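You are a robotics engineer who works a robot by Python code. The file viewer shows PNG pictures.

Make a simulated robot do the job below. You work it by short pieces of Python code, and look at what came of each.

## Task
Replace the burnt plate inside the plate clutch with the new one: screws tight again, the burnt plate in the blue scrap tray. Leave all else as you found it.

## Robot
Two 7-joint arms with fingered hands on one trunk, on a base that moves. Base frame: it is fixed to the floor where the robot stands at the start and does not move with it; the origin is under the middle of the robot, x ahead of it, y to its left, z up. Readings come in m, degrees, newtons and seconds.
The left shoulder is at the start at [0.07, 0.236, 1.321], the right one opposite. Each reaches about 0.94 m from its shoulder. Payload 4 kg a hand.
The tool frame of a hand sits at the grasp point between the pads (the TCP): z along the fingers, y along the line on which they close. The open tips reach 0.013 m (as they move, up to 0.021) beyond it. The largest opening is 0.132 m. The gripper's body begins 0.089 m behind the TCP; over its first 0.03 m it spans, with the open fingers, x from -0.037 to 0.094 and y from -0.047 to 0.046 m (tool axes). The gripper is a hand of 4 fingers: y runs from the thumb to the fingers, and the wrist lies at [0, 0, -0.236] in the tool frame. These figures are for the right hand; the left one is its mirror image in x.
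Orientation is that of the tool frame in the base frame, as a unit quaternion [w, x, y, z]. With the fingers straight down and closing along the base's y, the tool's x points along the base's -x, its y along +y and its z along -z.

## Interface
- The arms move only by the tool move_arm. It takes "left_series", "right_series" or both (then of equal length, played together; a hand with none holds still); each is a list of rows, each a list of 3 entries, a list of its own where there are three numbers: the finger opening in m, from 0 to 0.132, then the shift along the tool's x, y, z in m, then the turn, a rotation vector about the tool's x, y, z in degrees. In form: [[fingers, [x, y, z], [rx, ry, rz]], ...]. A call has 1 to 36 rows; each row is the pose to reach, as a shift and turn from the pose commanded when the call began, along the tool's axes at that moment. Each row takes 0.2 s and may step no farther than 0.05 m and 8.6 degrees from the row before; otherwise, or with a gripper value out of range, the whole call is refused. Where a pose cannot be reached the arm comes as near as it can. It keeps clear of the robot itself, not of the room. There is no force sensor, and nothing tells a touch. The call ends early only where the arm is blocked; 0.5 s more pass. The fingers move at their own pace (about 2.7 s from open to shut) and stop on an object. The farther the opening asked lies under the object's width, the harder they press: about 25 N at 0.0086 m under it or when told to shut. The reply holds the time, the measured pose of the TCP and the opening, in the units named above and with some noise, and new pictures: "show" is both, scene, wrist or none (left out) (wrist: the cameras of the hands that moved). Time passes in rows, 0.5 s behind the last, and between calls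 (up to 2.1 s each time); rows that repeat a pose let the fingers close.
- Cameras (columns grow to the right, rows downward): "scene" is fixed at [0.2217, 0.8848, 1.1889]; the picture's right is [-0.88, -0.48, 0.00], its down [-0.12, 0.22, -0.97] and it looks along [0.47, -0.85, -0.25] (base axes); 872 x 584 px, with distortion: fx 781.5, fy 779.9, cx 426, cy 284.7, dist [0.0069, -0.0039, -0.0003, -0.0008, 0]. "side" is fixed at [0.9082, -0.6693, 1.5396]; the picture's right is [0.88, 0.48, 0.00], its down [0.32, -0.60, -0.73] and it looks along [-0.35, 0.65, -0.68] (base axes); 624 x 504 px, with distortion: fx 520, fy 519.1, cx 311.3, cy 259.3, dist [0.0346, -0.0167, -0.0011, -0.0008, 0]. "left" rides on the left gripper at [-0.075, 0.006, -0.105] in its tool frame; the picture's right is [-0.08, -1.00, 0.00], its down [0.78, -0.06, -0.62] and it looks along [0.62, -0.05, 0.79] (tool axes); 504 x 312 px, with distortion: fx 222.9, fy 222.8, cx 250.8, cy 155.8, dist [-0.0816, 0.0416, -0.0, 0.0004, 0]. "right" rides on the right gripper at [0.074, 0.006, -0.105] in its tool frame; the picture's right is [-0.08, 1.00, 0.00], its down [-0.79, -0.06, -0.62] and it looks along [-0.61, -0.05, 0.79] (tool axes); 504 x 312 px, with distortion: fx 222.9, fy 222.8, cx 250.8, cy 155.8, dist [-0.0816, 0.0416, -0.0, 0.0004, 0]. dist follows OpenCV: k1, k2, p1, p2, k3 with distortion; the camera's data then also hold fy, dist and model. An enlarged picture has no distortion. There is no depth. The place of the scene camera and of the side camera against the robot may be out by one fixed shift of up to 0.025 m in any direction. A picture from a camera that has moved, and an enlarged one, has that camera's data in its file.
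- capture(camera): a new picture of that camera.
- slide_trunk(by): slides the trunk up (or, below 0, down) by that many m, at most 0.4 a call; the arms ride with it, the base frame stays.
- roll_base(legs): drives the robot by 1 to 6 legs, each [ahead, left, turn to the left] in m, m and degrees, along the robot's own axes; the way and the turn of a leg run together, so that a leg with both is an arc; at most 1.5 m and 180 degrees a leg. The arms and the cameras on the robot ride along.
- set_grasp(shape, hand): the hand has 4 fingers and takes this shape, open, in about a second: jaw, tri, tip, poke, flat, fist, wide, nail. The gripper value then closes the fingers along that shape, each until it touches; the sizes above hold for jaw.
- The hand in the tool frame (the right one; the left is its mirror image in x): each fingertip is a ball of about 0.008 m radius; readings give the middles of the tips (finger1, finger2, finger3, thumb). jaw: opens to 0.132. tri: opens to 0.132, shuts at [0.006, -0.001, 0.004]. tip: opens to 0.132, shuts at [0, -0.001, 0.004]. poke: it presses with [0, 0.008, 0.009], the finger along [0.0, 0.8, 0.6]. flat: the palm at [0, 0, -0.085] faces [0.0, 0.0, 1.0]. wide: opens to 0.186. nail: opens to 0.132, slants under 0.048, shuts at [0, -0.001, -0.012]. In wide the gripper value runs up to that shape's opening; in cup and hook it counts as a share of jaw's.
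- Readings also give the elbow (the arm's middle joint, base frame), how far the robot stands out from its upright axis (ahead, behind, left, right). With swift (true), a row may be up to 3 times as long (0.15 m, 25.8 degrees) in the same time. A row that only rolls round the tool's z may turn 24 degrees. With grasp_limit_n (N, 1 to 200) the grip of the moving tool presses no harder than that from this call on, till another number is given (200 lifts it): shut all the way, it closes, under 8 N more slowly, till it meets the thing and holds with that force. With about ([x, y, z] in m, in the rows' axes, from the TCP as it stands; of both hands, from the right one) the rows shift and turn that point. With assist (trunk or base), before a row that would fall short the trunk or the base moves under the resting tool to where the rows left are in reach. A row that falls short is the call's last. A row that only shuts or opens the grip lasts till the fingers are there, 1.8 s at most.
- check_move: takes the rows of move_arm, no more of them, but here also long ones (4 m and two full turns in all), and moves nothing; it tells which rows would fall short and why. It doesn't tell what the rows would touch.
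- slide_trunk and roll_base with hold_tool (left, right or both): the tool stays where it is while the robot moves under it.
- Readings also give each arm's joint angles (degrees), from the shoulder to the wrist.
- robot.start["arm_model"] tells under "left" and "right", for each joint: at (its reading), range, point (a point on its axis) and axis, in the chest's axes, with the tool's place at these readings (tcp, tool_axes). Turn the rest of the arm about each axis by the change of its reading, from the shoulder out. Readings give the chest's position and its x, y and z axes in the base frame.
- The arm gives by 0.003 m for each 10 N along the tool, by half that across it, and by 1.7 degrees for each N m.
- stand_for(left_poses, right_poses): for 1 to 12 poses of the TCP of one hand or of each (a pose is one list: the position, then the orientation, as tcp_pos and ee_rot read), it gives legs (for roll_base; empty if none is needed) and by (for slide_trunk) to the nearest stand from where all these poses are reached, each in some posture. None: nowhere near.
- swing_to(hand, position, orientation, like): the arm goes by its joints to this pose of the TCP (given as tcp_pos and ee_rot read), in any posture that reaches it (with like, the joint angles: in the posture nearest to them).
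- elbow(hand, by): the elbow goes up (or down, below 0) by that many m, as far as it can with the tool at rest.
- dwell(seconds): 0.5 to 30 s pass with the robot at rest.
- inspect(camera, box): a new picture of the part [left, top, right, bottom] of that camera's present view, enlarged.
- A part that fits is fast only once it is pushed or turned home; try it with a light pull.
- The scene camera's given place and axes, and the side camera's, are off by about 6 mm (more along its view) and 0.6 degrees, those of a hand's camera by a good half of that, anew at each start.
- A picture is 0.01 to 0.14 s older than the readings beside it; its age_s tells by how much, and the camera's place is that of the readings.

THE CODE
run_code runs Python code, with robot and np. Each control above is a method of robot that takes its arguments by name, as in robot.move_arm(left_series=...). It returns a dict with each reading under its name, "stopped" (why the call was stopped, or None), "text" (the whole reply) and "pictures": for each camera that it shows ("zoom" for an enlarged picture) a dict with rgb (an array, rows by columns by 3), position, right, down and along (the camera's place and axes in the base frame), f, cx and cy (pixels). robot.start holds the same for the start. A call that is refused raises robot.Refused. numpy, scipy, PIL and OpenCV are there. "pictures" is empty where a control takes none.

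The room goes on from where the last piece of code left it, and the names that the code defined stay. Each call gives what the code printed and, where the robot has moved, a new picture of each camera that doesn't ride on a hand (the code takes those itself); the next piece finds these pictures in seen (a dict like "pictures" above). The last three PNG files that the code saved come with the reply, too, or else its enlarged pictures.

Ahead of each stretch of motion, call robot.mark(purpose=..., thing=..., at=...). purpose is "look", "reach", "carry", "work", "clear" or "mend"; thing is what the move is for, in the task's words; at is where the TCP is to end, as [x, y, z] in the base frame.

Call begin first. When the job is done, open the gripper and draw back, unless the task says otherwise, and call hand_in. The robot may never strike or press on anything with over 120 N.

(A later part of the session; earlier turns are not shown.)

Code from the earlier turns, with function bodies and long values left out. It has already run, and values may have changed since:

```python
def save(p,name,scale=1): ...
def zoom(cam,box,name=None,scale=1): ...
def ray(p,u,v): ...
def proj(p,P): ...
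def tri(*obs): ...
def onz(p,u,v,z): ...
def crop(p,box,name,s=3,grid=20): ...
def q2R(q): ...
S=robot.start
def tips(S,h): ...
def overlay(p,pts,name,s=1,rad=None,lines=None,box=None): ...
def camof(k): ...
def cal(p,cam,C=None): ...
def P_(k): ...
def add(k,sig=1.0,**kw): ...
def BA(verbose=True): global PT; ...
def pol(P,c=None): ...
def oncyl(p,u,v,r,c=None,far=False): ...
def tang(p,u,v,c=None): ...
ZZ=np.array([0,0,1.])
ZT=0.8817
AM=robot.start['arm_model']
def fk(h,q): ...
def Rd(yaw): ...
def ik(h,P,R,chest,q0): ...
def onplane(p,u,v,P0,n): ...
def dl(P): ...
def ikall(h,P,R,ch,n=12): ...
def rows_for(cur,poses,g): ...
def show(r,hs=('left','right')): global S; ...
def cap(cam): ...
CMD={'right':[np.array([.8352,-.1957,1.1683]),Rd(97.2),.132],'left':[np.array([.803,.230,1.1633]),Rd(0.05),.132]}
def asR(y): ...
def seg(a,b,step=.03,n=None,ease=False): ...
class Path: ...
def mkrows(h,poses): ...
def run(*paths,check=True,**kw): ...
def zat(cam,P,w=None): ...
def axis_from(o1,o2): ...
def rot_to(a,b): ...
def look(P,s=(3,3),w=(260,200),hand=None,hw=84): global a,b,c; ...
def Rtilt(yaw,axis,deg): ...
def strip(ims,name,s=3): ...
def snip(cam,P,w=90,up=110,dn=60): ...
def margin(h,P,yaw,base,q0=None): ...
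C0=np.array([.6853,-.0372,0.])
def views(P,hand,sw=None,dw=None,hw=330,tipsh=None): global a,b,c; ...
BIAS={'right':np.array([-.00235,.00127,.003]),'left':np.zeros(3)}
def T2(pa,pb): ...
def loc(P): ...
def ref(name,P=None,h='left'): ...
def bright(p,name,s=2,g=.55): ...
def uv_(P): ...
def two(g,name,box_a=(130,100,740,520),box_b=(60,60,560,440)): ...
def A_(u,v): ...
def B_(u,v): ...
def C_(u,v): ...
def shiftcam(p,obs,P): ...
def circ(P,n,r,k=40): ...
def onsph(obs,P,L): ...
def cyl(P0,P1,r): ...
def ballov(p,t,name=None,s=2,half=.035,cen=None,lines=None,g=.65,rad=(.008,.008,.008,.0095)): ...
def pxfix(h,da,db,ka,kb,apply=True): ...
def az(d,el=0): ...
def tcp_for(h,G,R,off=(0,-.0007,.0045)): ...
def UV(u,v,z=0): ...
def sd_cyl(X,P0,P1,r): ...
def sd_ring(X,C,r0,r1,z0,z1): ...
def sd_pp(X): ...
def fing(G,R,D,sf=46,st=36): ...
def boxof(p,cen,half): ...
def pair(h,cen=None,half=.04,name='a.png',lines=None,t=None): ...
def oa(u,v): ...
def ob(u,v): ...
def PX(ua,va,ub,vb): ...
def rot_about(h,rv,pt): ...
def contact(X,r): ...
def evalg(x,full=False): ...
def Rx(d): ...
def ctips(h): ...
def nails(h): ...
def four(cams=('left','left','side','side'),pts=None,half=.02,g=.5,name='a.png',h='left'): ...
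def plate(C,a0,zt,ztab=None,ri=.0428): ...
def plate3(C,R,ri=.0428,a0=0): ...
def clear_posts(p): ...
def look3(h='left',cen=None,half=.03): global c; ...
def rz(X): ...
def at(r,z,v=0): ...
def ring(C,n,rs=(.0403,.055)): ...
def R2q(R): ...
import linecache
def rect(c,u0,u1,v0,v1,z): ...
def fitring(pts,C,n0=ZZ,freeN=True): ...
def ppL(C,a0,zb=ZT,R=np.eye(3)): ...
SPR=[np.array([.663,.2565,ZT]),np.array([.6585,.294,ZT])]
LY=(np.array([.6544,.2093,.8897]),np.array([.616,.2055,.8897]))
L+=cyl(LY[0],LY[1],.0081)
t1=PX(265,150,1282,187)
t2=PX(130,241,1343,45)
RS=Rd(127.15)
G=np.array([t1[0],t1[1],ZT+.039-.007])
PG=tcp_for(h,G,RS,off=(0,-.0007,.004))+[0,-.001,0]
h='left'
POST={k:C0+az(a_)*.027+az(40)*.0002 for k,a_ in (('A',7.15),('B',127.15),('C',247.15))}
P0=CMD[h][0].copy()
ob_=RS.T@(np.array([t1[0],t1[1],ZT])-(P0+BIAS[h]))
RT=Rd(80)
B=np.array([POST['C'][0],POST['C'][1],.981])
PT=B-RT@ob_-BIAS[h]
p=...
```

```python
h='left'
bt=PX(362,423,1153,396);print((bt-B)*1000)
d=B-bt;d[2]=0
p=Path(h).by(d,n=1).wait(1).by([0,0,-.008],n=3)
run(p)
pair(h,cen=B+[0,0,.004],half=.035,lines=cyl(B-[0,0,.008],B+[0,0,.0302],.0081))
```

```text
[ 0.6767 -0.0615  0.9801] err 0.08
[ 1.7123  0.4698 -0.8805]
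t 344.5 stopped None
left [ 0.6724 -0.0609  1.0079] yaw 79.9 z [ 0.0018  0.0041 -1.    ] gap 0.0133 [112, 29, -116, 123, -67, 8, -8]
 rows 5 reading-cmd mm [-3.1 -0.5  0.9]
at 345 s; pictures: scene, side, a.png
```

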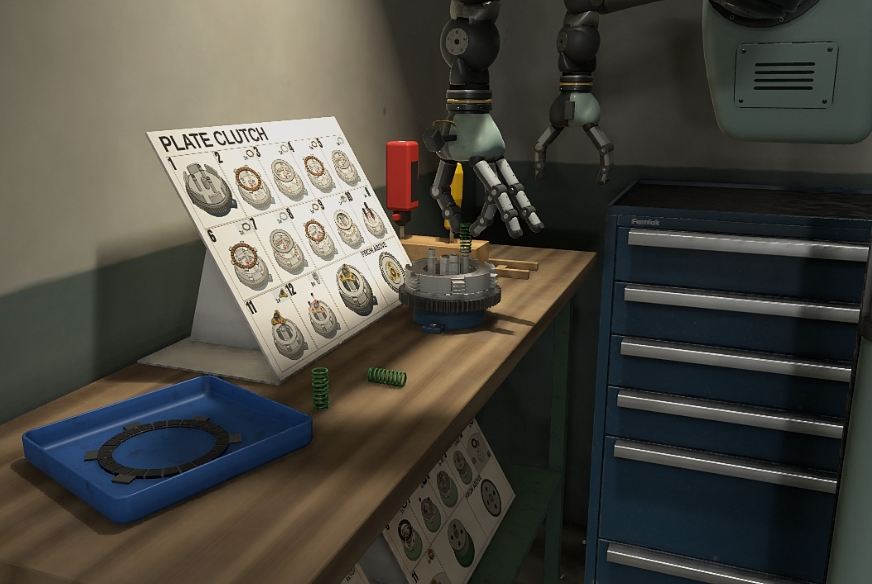

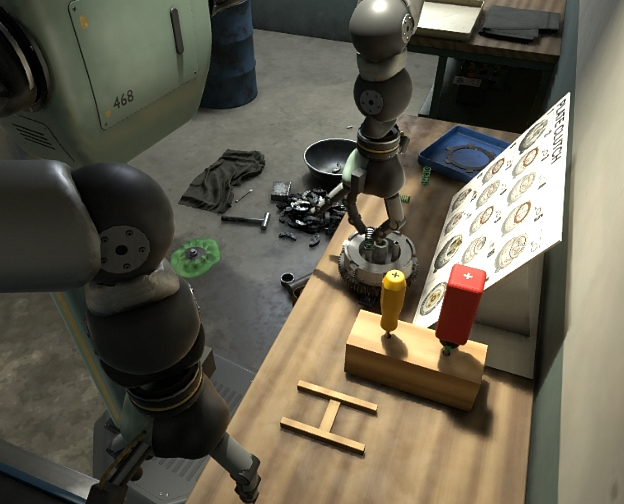

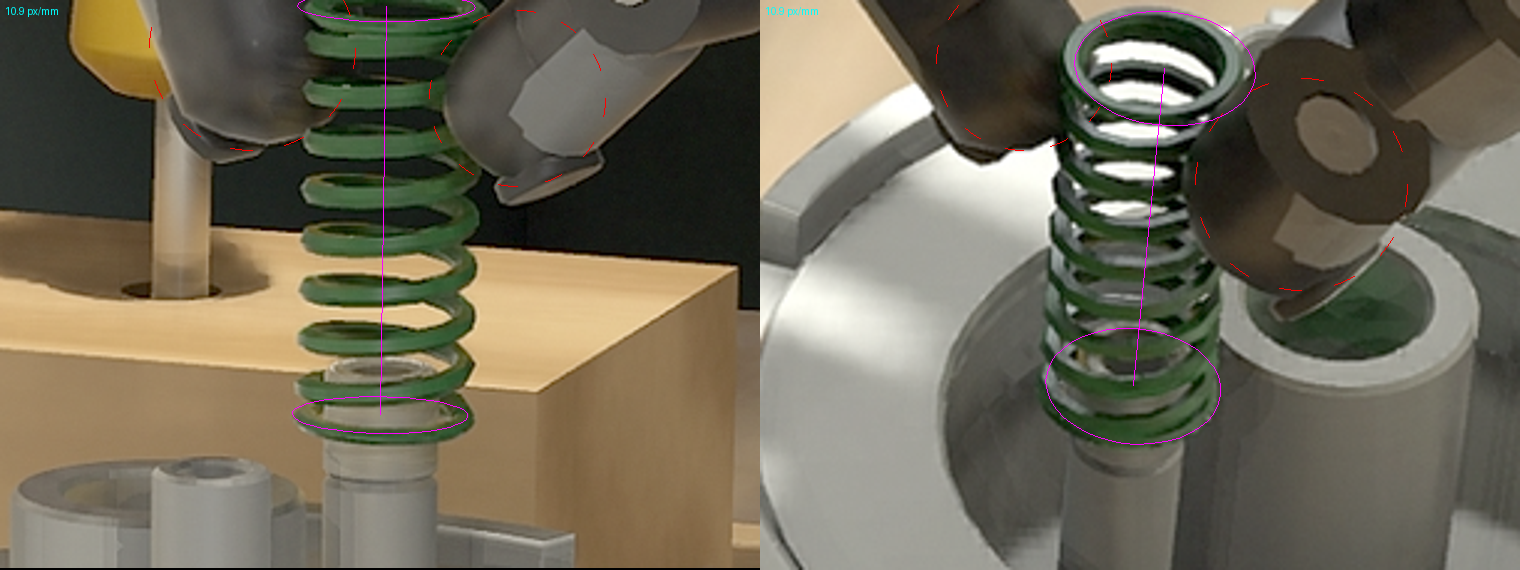

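```python
h='left'
p=Path(h).by(az(28)*.0005+[0,0,-.033],n=5).grip(.027,2)
run(p)
pair(h,cen=B+[0,0,-.012],half=.04,name='b.png')
P0=CMD[h][0].copy()
G=np.array([t2[0],t2[1],ZT+.032])
PG=tcp_for(h,G,RS,off=(0,-.0007,.004))+[0,-.001,0]+RS@np.array([-.001,-.0011,0])
robot.mark(purpose='reach',thing='second spring',at=PG.tolist())
p=Path(h).by([0,0,.02],n=2).curve([P0+[0,0,.055],PG+[0,-.13,.11],PG+[0,0,.07]],PG+[0,0,.018],RS,g=.030,step=.043,rot=(.1,.8),v0=.5).to(PG,n=3)
for e in p.p: print(e[0].round(3))
run(p)
pair(h,cen=G,half=.035,lines=cyl(np.array([t2[0],t2[1],ZT]),np.array([t2[0],t2[1],ZT+.0382]),.0081))
print(((ctips(h)-G)@RS*1000).round(1))
```

```text
t 346.9 stopped None
left [ 0.6733 -0.0605  0.9764] yaw 79.9 z [ 0.0018  0.0041 -1.    ] gap 0.0266 [108, 28, -118, 122, -66, 4, -10]
 rows 7 reading-cmd mm [-2.6 -0.3  2.4]
[ 0.676 -0.06   0.984]
[ 0.676 -0.06   0.994]
[ 0.675 -0.046  1.007]
[ 0.674 -0.019  1.012]
[0.672 0.014 1.015]
[0.67  0.052 1.016]
[0.668 0.092 1.014]
[0.666 0.133 1.009]
[0.665 0.173 1.003]
[0.664 0.211 0.994]
[0.663 0.245 0.982]
[0.662 0.273 0.967]
[0.662 0.291 0.95 ]
[0.662 0.296 0.934]
[0.662 0.296 0.928]
[0.662 0.296 0.922]
[0.662 0.296 0.916]
t 351.3 stopped None
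left [0.6607 0.2957 0.918 ] yaw 127.0 z [-0.0009 -0.0018 -1.    ] gap 0.0293 [107, 79, -127, 107, -70, -3, -26]
 rows 17 reading-cmd mm [-1.1 -0.3  2.3]
[[-23.1 102.4 -16.1]
 [ -0.7  23.7   0.4]
 [ 22.9 102.  -16.2]
 [ -0.3 -24.3   0. ]]
at 351 s; pictures: scene, side, b.png, a.png
```

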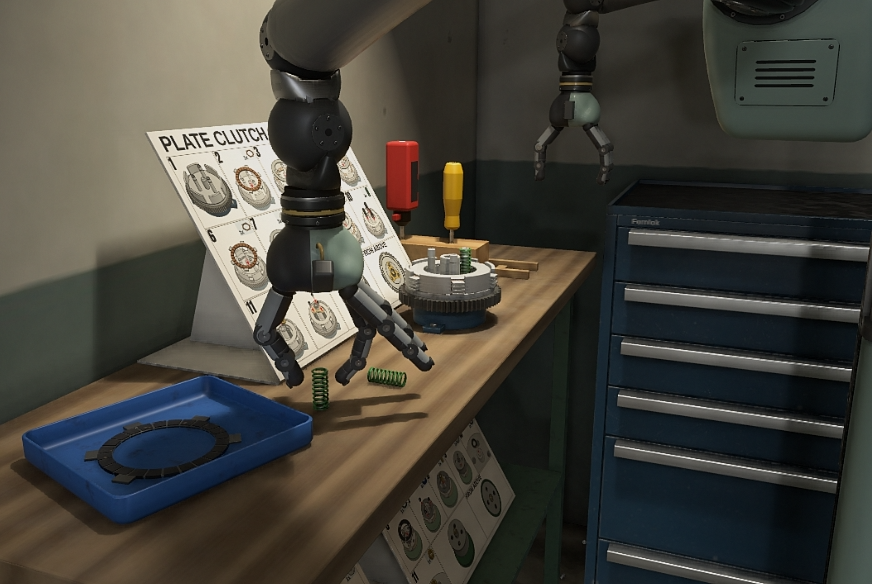

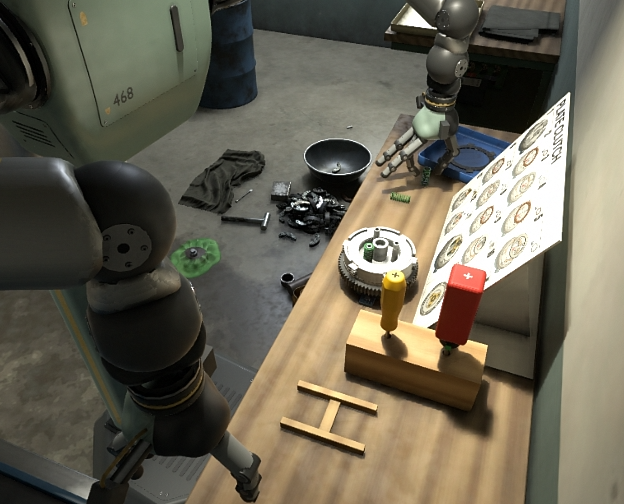

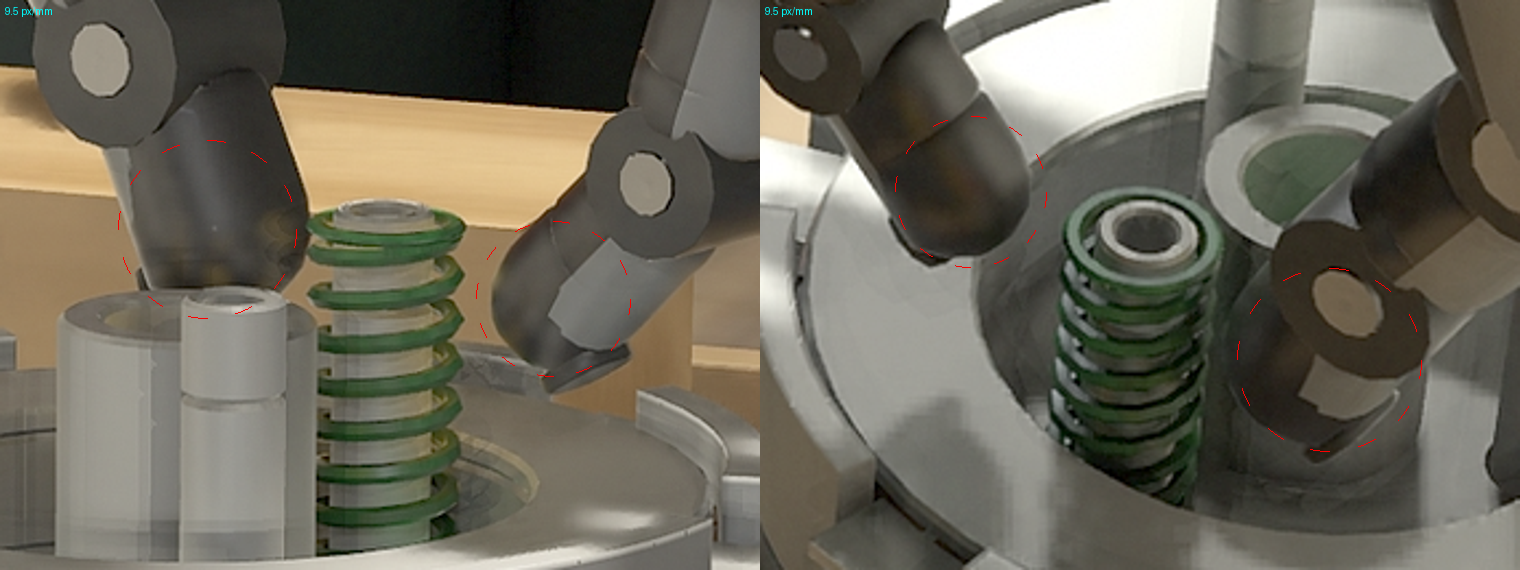

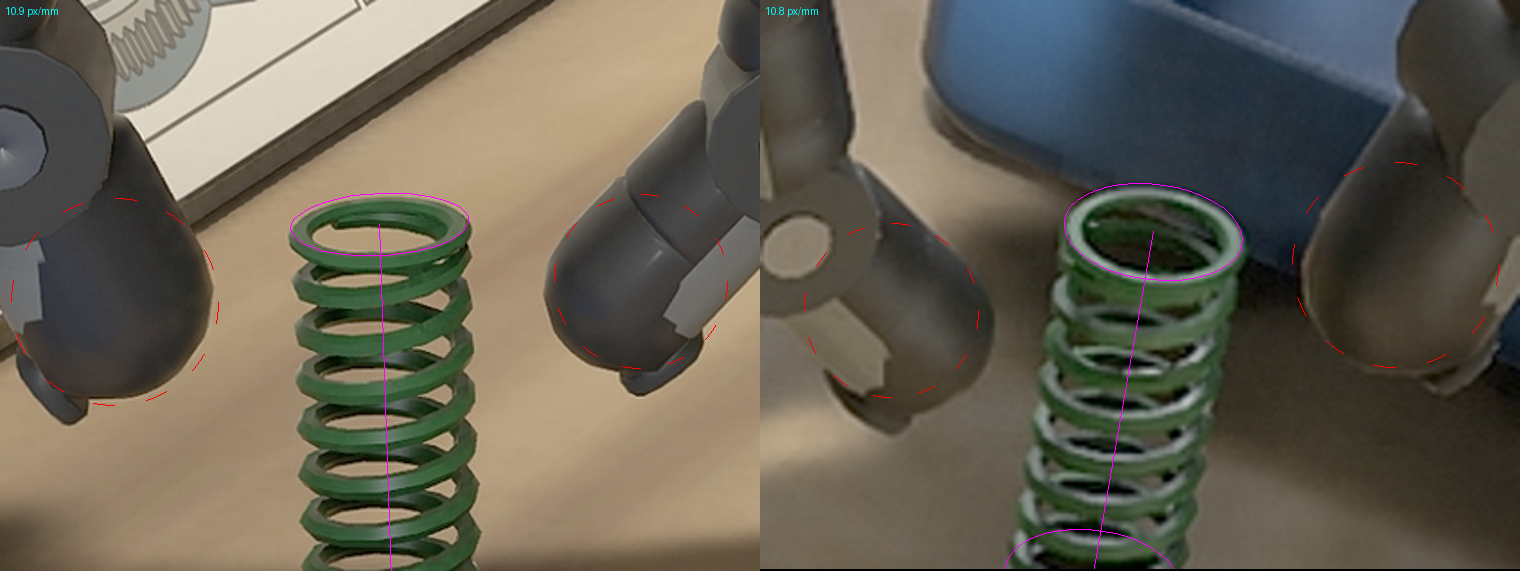

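```python
h='left'
p=Path(h).by(RS@np.array([-.0009,.0005,0]),g=.026,n=1).grip(.012,3)
run(p,grasp_limit_n=3)
P0=CMD[h][0].copy()
ob_=np.array([0.0002,-.001,.036])
RT=Rd(157)
B=np.array([POST['A'][0],POST['A'][1],.981])
PT=B-RT@ob_-BIAS[h]-np.array([.0005,.0005,-.0008])
robot.mark(purpose='carry',thing='second spring onto its post',at=(PT-[0,0,.04]).tolist())
p=Path(h).by([0,0,.006],n=1).curve([P0+[0,0,.08],P0+[0,-.08,.135],PT+[-.02,.07,.04],PT+[0,0,.025]],PT+[0,0,.004],RT,step=.04,rot=(.3,.95),v0=.4,v1=.3).to(PT,n=1)
for e in p.p: print((e[0]+e[1]@ob_+BIAS[h]).round(3))
run(p)
pair(h,cen=B+[0,0,.012],half=.035,lines=cyl(B,B+[0,0,.0382],.0081))
```

```text
t 353.4 stopped None
left [0.6594 0.2961 0.9172] yaw 127.0 z [-0.0009 -0.0018 -1.    ] gap 0.0154 [107, 79, -127, 107, -70, -3, -26]
 rows 4 reading-cmd mm [-1.4 -0.3  1.5]
[0.659 0.295 0.888]
[0.659 0.294 0.903]
[0.66  0.287 0.923]
[0.661 0.271 0.945]
[0.663 0.247 0.964]
[0.666 0.217 0.98 ]
[0.671 0.183 0.991]
[0.676 0.147 1.   ]
[0.682 0.111 1.005]
[0.688 0.076 1.008]
[0.695 0.043 1.008]
[0.701 0.014 1.006]
[ 0.706 -0.01   1.002]
[ 0.71  -0.027  0.995]
[ 0.712 -0.034  0.986]
[ 0.712 -0.034  0.982]
t 357.7 stopped None
left [ 0.712  -0.0334  1.018 ] yaw 156.7 z [-0.0078  0.0016 -1.    ] gap 0.0153 [111, 33, -114, 116, -71, 10, 58]
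 rows 16 reading-cmd mm [-1.6 -0.1  2.2]
at 358 s; pictures: scene, side, a.png
```

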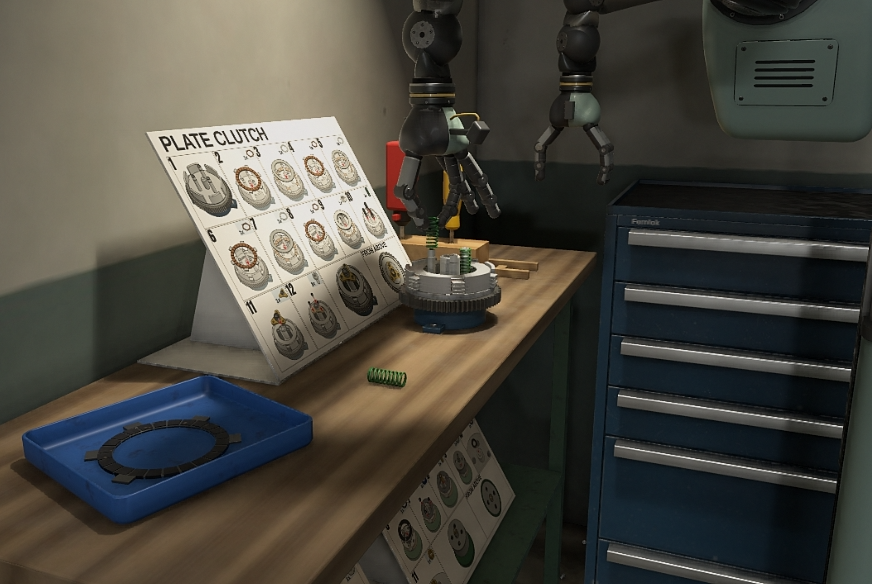

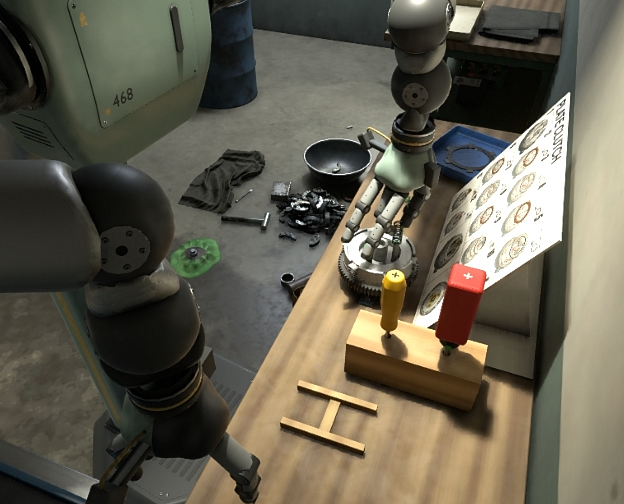

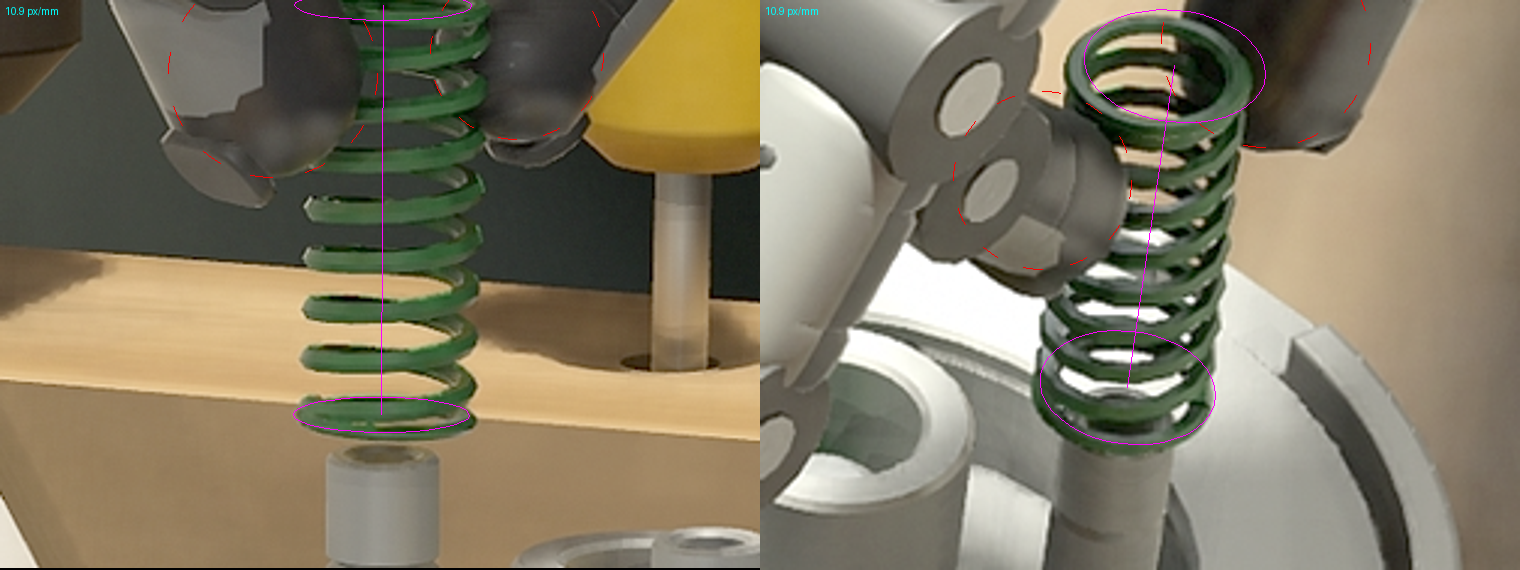

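```python
h='left'
bt=PX(387,421,1122,398);print((bt-B)*1000)
d=B-bt;d[2]=0
p=Path(h).by(d,n=1).wait(1).by([0,0,-.008],n=3).by(az(28)*.0008+[0,0,-.033],n=5)
run(p)
pair(h,cen=B+[0,0,-.012],half=.04,name='b.png')
p=Path(h).grip(.027,2).by([0,0,.018],n=2)
robot.mark(purpose='clear',thing='second spring',at=p.last[0].tolist())
run(p)
pair(h,cen=C0+[0,0,.965],half=.05,name='c.png')
pair(h,cen=(LY[0]+LY[1])/2,half=.035,lines=cyl(LY[0],LY[1],.0081))
```

```text
[ 0.7121 -0.0345  0.9803] err 0.02
[-0.1444 -0.8352 -0.7288]
t 360.1 stopped None
left [ 0.7112 -0.032   0.9766] yaw 156.7 z [-0.0078  0.0016 -1.    ] gap 0.0153 [107, 32, -118, 115, -67, 6, 57]
 rows 10 reading-cmd mm [-3.2  0.   1.8]
t 362.1 stopped None
left [ 0.7114 -0.0315  0.9956] yaw 156.8 z [-0.0059  0.0012 -1.    ] gap 0.0273 [109, 32, -116, 116, -69, 8, 58]
 rows 4 reading-cmd mm [-3.   0.5  2.8]
at 362 s; pictures: scene, side, b.png, c.png, a.png
```

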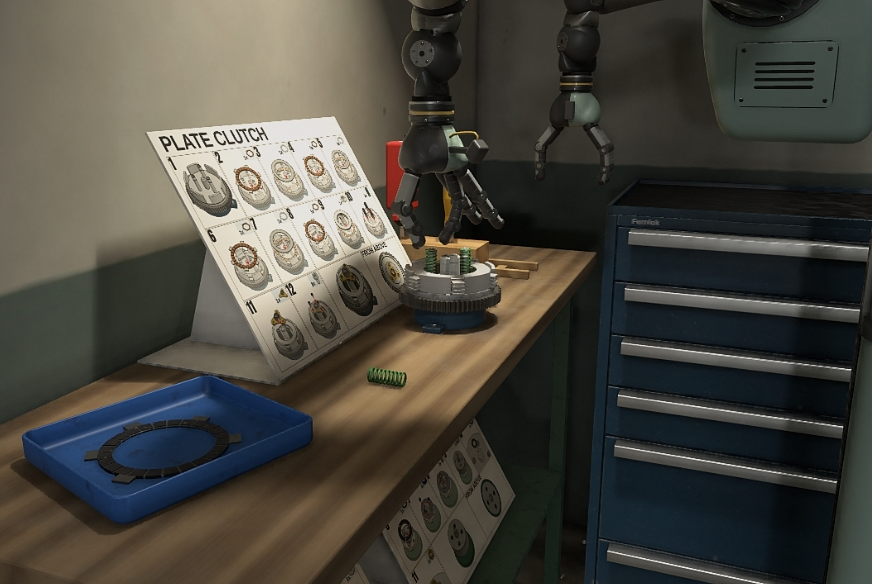

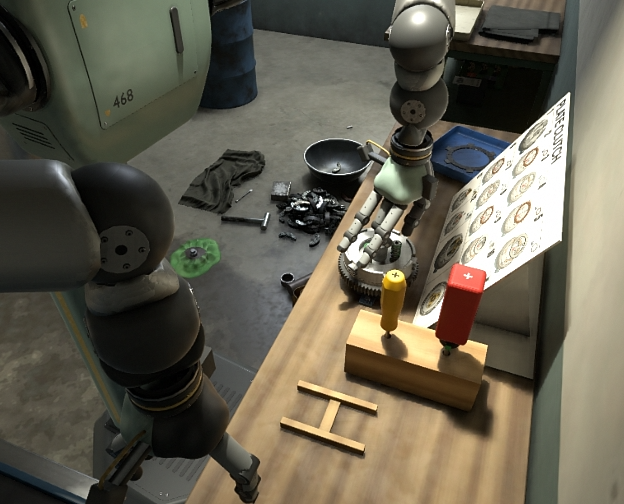

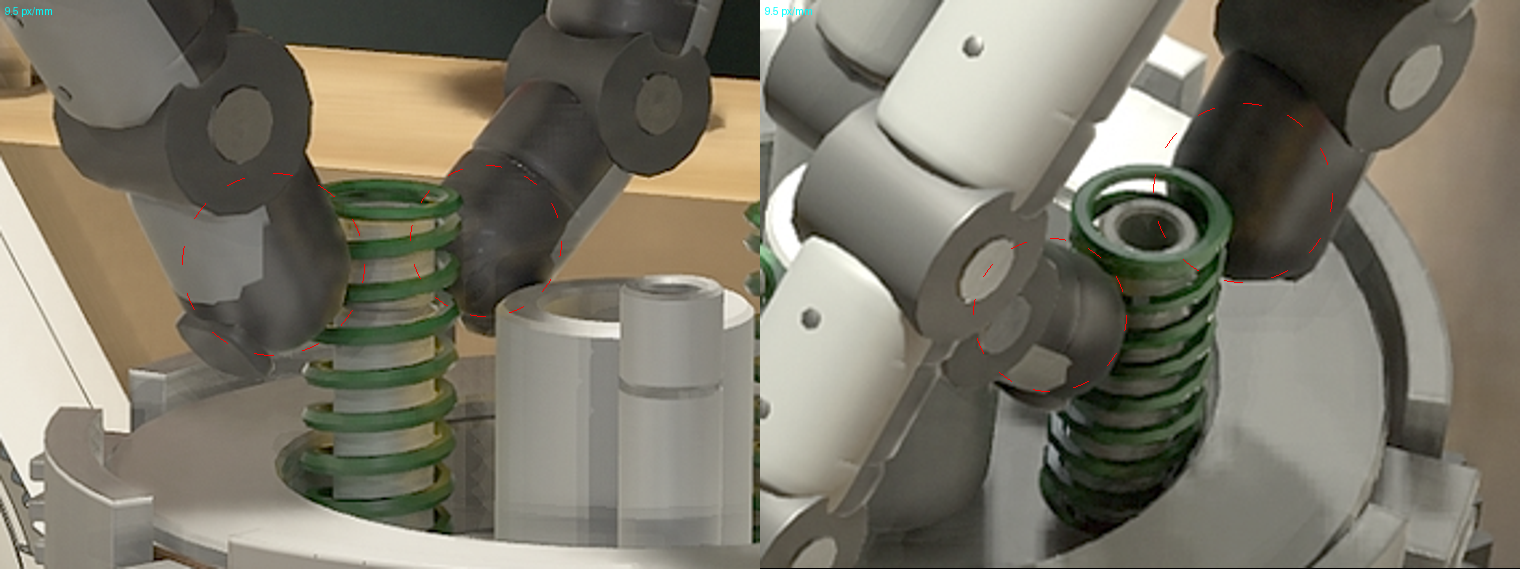

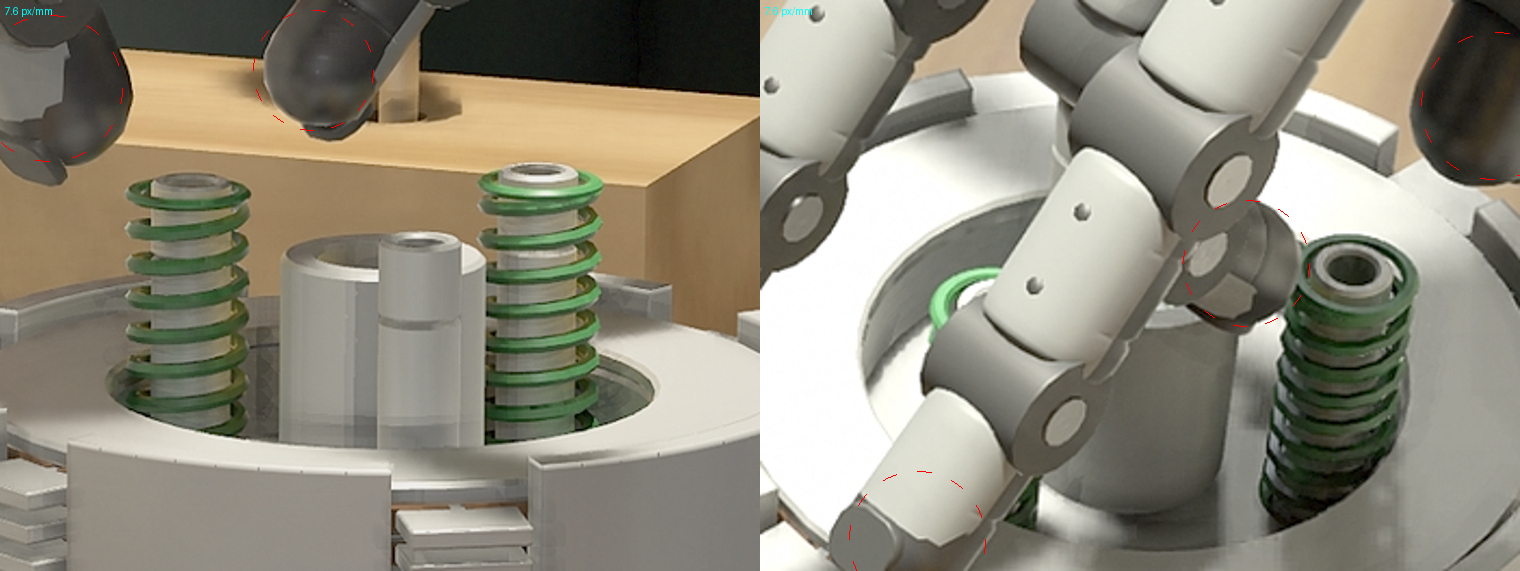

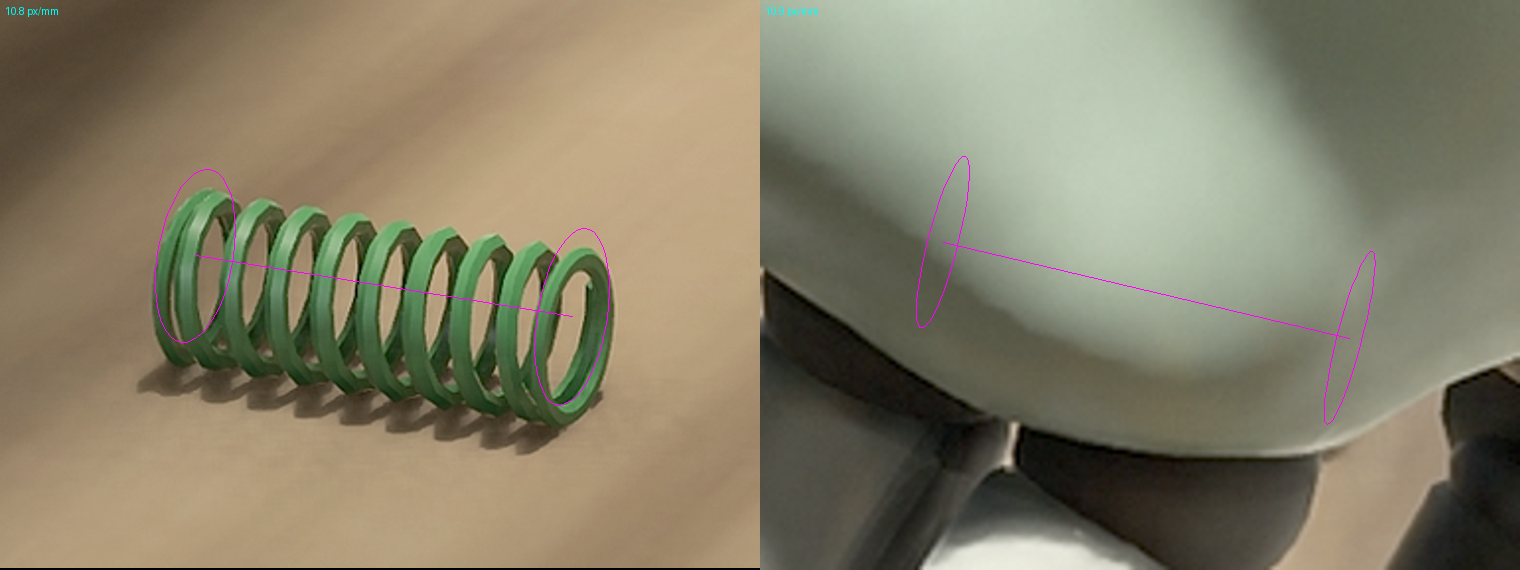

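```python
print(AM['left']['range'],AM['right']['range'],S['left_joint angles'])
def Rzx(z,xm):
    "tool z and the direction of the camera side (left hand: -x)"
    z=np.array(z,float)/np.linalg.norm(z);x=-np.array(xm,float);x=x-z*(x@z);x/=np.linalg.norm(x);return np.c_[x,np.cross(z,x),z]
def slerp_rows(h,poses):
    p=Path(h)
    for P,R in poses: p.to(P,R,step=.045)
    return p
h='left'
Pk=np.array([.647,.212,.882]);Pb=POST['B']+[0,0,1.012]
for name,Rk,Rb in (('A',Rd(5.6),Rzx(az(-30),ZZ)),('A2',Rd(5.6),Rzx(az(-50),ZZ)),('B',Rd(185.6),Rzx(az(-75),ZZ)),('B2',Rd(185.6),Rzx(az(-55),ZZ))):
    p=Path(h);p.to(Pk+[0,-.05,.11],Rd(80) if name[0]=='A' else Rk,step=.045).to(Pk+[0,0,.05],Rk,step=.045).to(Pk,step=.045)
    n0=len(p.p)
    p.to(Pk+[0,0,.05],step=.045).to(Pb+[0,0.05,0.01],Rb,step=.045).to(Pb,step=.045).to(Pb-[0,0,.035],step=.045)
    rows=mkrows(h,p.p);k=max(1,int(np.ceil(len(rows)/36)));rows=rows[k-1::k]
    print(name,len(p.p),n0,k,robot.check_move(left_series=rows)['text'])
```

```text
[[-66.0, 170.0], [-23.0, 147.0], [-147.0, 147.0], [2.0, 144.0], [-84.0, 84.0], [-115.0, 115.0], [-172.0, 172.0]] [[-66.0, 170.0], [-23.0, 147.0], [-147.0, 147.0], [2.0, 144.0], [-84.0, 84.0], [-115.0, 115.0], [-172.0, 172.0]] [108.9, 32.4, -116.3, 115.8, -68.9, 7.7, 57.9]
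A 39 22 2 left hand would fall short: row 15, 16, 17, 18, 19 (row 15: joint 4, 7 at its end (1 is at the shoulder); short by 0.009 m and 5.0 degrees; another posture of the arm reaches the last pose; with assist the robot looks for a place from which the rows are in reach)
left fingertips at the last pose, as now bent (base frame): [[0.708, 0.076, 1.037], [0.681, 0.0, 1.014], [0.708, 0.076, 0.991], [0.657, -0.037, 1.014]]
A2 40 22 2 left hand would fall short: row 15, 16 (row 15: joint 7 at its end (1 is at the shoulder); short by 0.009 m and 5.0 degrees; another posture of the arm reaches the last pose; with assist the robot looks for a place from which the rows are in reach)
left fingertips at the last pose, as now bent (base frame): [[0.737, 0.056, 1.002], [0.686, -0.006, 0.979], [0.737, 0.056, 0.956], [0.651, -0.033, 0.979]]
B 30 9 1 every row is in reach
left fingertips at the last pose, as now bent (base frame): [[0.76, 0.019, 1.002], [0.688, -0.015, 0.979], [0.76, 0.02, 0.956], [0.645, -0.025, 0.979]]
B2 32 9 1 every row is in reach
left fingertips at the last pose, as now bent (base frame): [[0.743, 0.05, 1.002], [0.686, -0.008, 0.979], [0.743, 0.05, 0.956], [0.649, -0.031, 0.979]]
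at 362 s; pictures: scene, side
```

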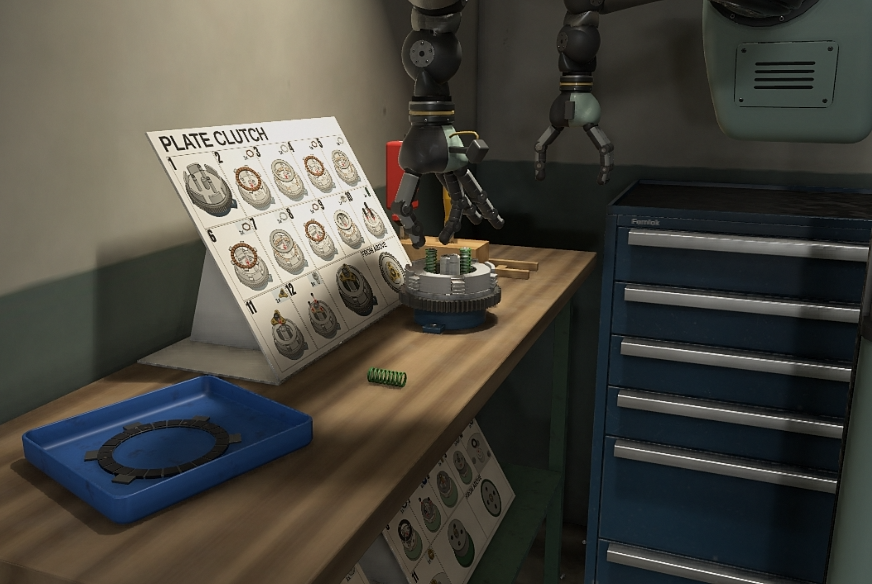

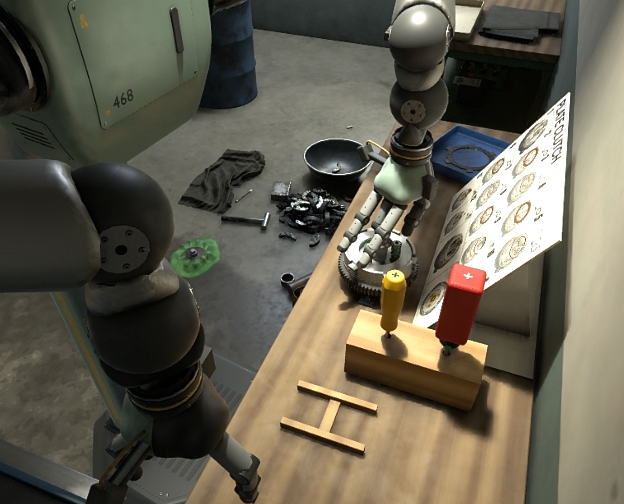

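```python
h='left'
P0=CMD[h][0].copy()
Rk=Rd(185.6)@Rx(-2)
PA=np.array([.627,.212,.935])
robot.mark(purpose='reach',thing='third spring',at=[.627,.212,.879])
p=Path(h).curve([P0+[0,0,.04],PA+[.02,-.08,.10]],PA,Rk,g=.03,step=.04,v0=.6,rot=(.1,.9))
for e in p.p: print(e[0].round(3))
run(p)
r=robot.set_grasp(shape='nail',hand='left');CMD[h][2]=0.132;S=r
pair(h,cen=(LY[0]+LY[1])/2,half=.035,lines=cyl(LY[0],LY[1],.0081))
```

```text
[ 0.71  -0.02   1.009]
[0.7   0.004 1.017]
[0.688 0.035 1.018]
[0.675 0.068 1.015]
[0.663 0.101 1.007]
[0.652 0.133 0.995]
[0.642 0.161 0.98 ]
[0.635 0.185 0.963]
[0.63  0.202 0.947]
[0.627 0.212 0.935]
t 365.3 stopped None
left [0.6234 0.2117 0.9363] yaw -174.7 z [-0.0026 -0.0301 -0.9995] gap 0.0311 [112, 78, -129, 124, -72, -4, 48]
 rows 10 reading-cmd mm [-3.6 -0.3  1.3]
at 366 s; pictures: scene, side, a.png
```

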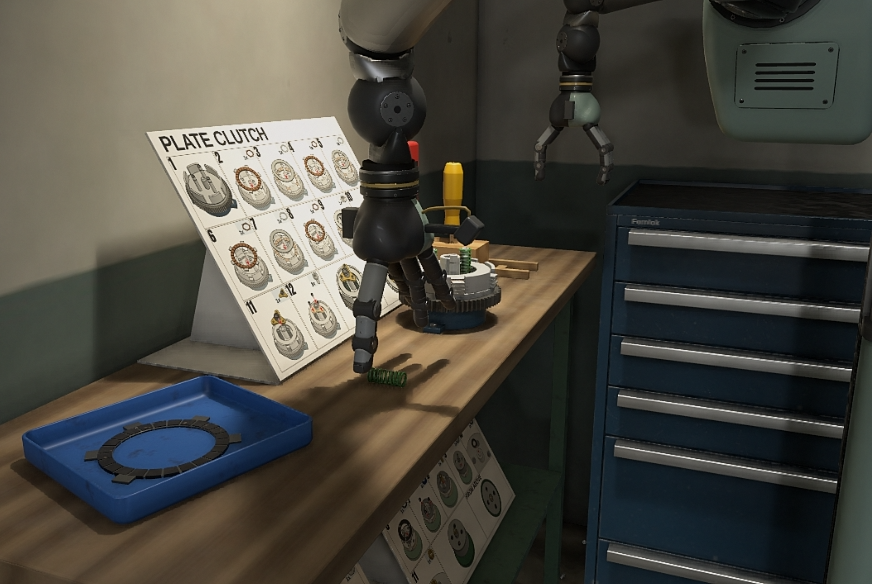

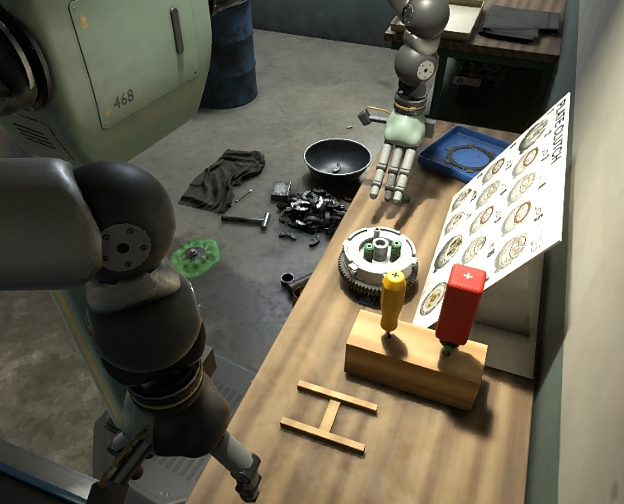

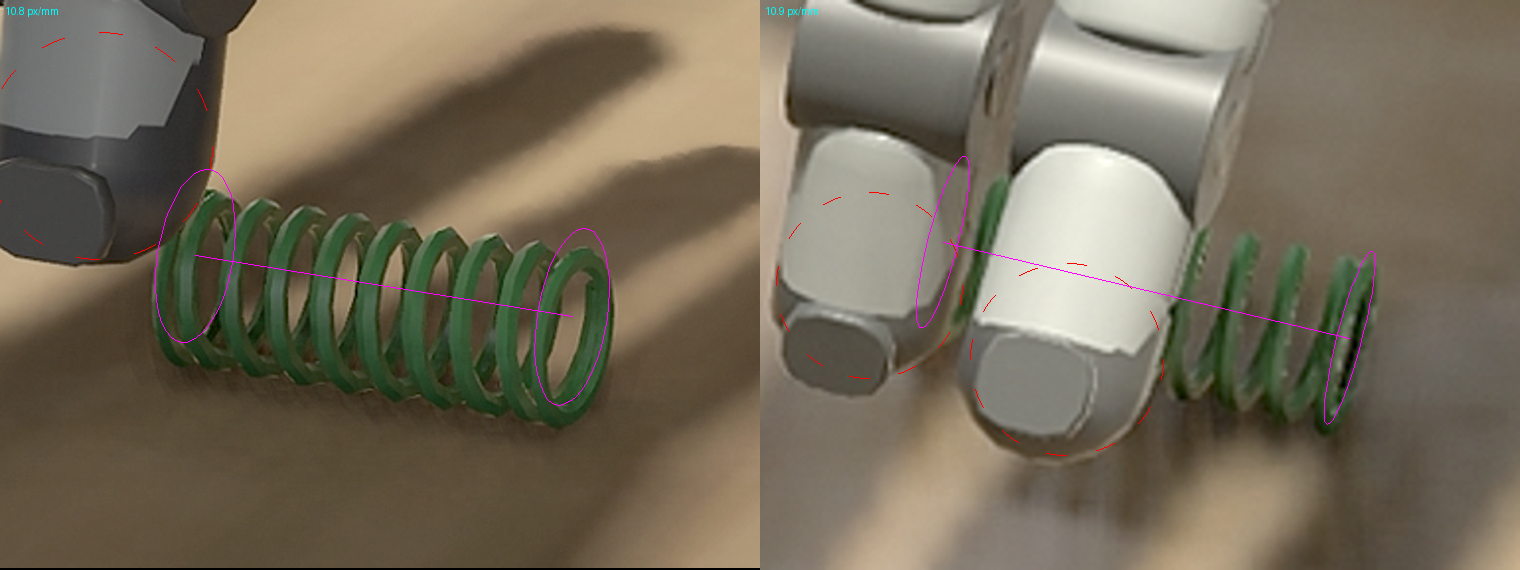

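```python
e1=PX(192,277,1350,346);e2=onz(*oa(575,337),e1[2]);print(e2,np.linalg.norm(e1-e2),np.degrees(np.arctan2(*(e1-e2)[1::-1])))
h='left'
ax=(e1-e2)/np.linalg.norm(e1-e2)
Rk=Rd(180+np.degrees(np.arctan2(ax[1],ax[0])))@Rx(-2)
G=e2+ax*.009;G[2]=ZT+.0108
BL=np.array([-.003,-.0012,.0015])
PG=G-Rk@np.array([0,-.001,-.0115])-BL
print(PG)
p=Path(h).to(PG+[0,0,.03],Rk,g=.028,n=9).to(PG+[0,0,.0005],n=4)
run(p,grasp_limit_n=5)
pair(h,cen=G,half=.035,lines=cyl(e1,e2,.0081))
c=zat('left',G,130);overlay(c,[],'c.png',2.2,lines=[])
print(S['left_fingertips'],((ctips(h)-G)@Rk*1000).round(1))
```

```text
[0.6542 0.2104 0.888 ] err 0.04
[0.6154 0.206  0.888 ] 0.039006377113035284 6.443958752461517
[0.6275 0.2068 0.8795]
t 369.3 stopped None
left [0.625  0.2056 0.8819] yaw -173.9 z [ 0.0019 -0.036  -0.9994] gap 0.0284 [96, 76, -123, 119, -64, -10, 46]
 rows 13 reading-cmd mm [-2.5 -1.2  1.9]
[[-0.0235, 0.099, -0.009], [0.0004, 0.022, -0.0096], [0.0229, 0.0989, -0.0093], [0.0, -0.0245, -0.0119]] [[-23.  100.7   1.5]
 [  0.9  23.7   0.9]
 [ 23.4 100.6   1.2]
 [  0.5 -22.8  -1.4]]
at 369 s; pictures: scene, side, a.png, c.png
```

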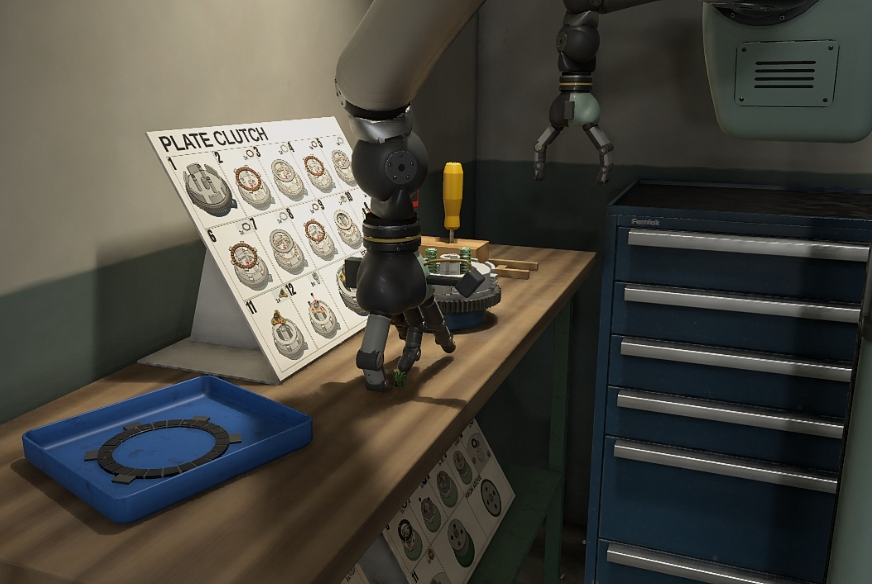

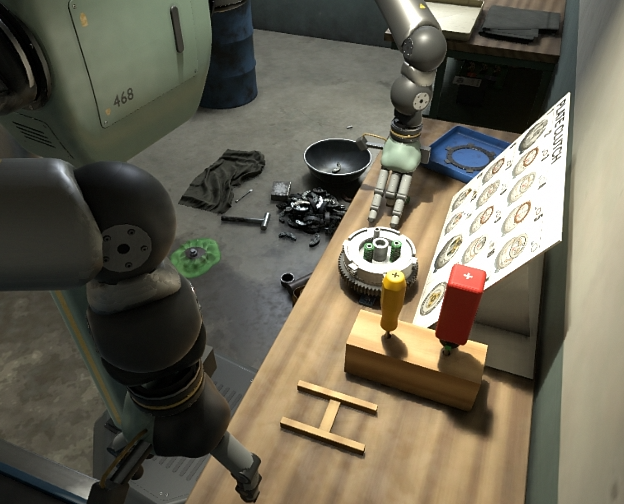

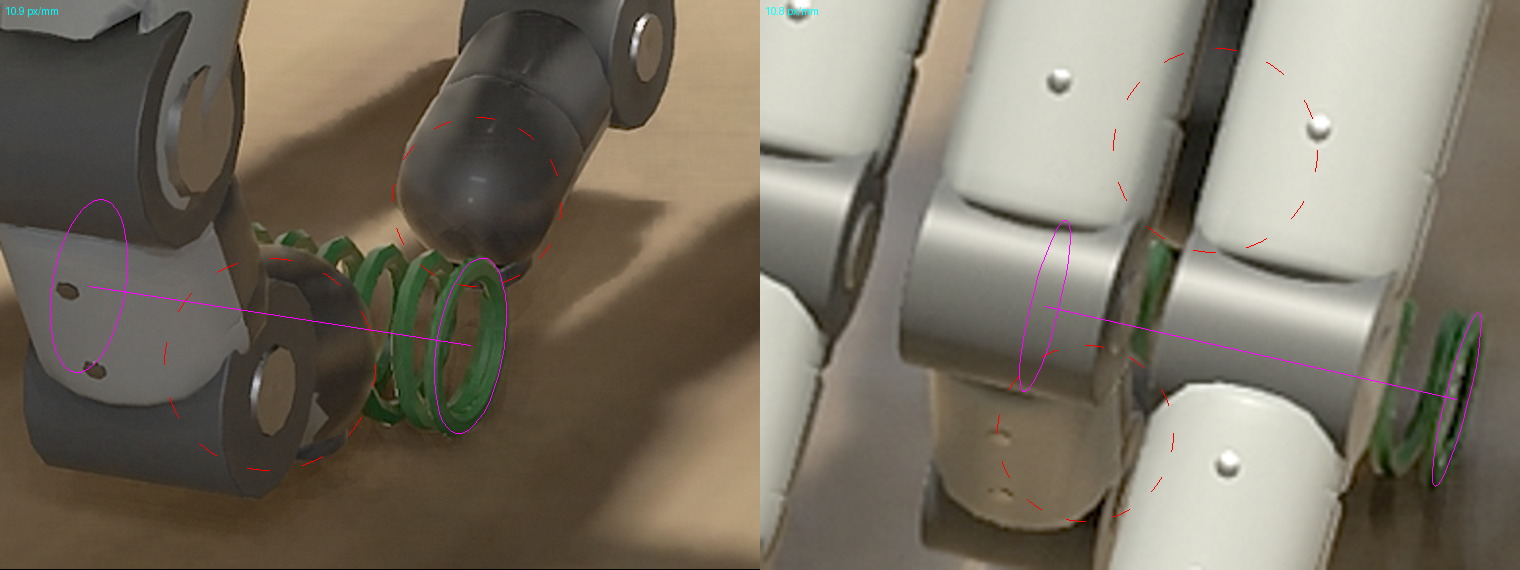

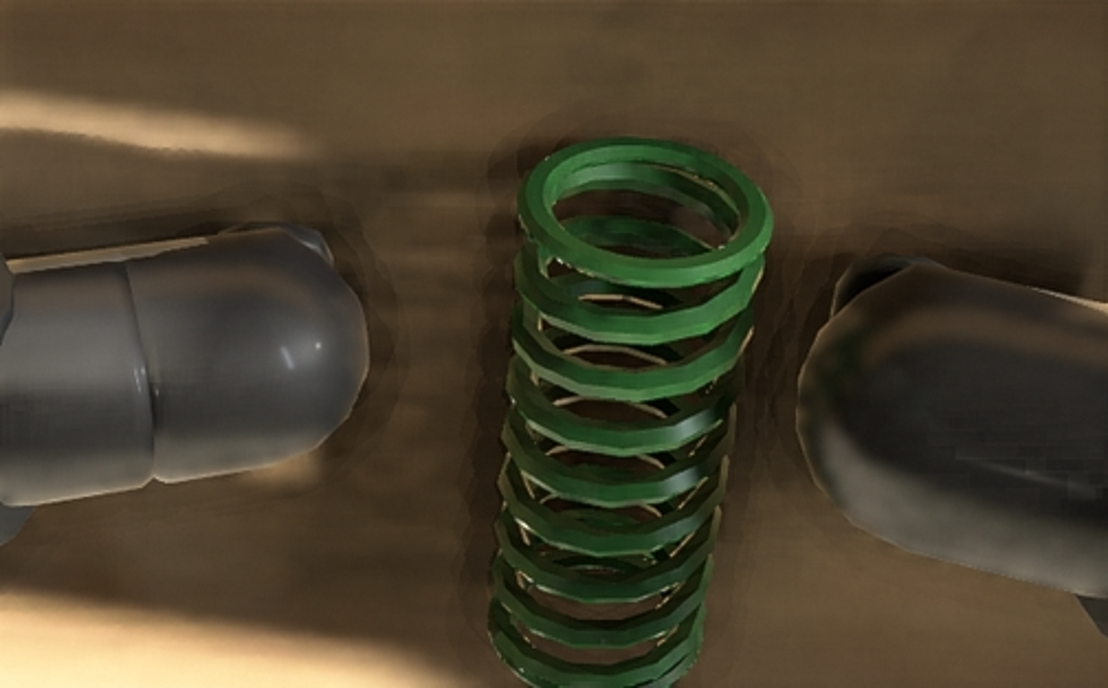

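```python
h='left'
p=Path(h).by(Rk@np.array([0,-.003,0])+[0,0,-.002],g=.024,n=1).wait(1).grip(.011,4)
run(p,grasp_limit_n=4)
c=zat('left',G,130);overlay(c,[],'b.png',1.8,lines=[])
print(S['left_fingertips'])
robot.mark(purpose='carry',thing='third spring onto its post',at=(POST['B']+[0,0,.975]).tolist())
p=Path(h).by([0,0,.004],n=1).by([0,0,.012],n=2)
run(p)
pair(h,cen=G+[0,0,.014],half=.035,lines=cyl(e1+[0,0,.016],e2+[0,0,.016],.0081))
c=zat('left',G+[0,0,.016],130);overlay(c,[],'c.png',1.8,lines=[])
print(S['left_fingertips'])
```

```text
t 372.4 stopped None
left [0.6249 0.2102 0.8803] yaw -173.9 z [ 0.0019 -0.036  -0.9994] gap 0.0121 [96, 76, -123, 119, -64, -10, 46]
 rows 6 reading-cmd mm [-2.3  0.4  2.4]
[[-0.0235, 0.099, -0.009], [0.0001, 0.013, -0.0105], [0.0228, 0.0981, -0.0076], [0.0002, -0.0161, -0.0126]]
t 373.5 stopped None
left [0.6251 0.2104 0.8957] yaw -173.9 z [ 0.0019 -0.036  -0.9994] gap 0.0116 [98, 77, -122, 120, -67, -9, 46]
 rows 3 reading-cmd mm [-2.1  0.6  1.8]
[[-0.0232, 0.0934, -0.0047], [0.0001, 0.013, -0.0105], [0.0233, 0.0955, -0.0061], [0.0002, -0.0161, -0.0126]]
at 374 s; pictures: scene, side, b.png, a.png, c.png
```

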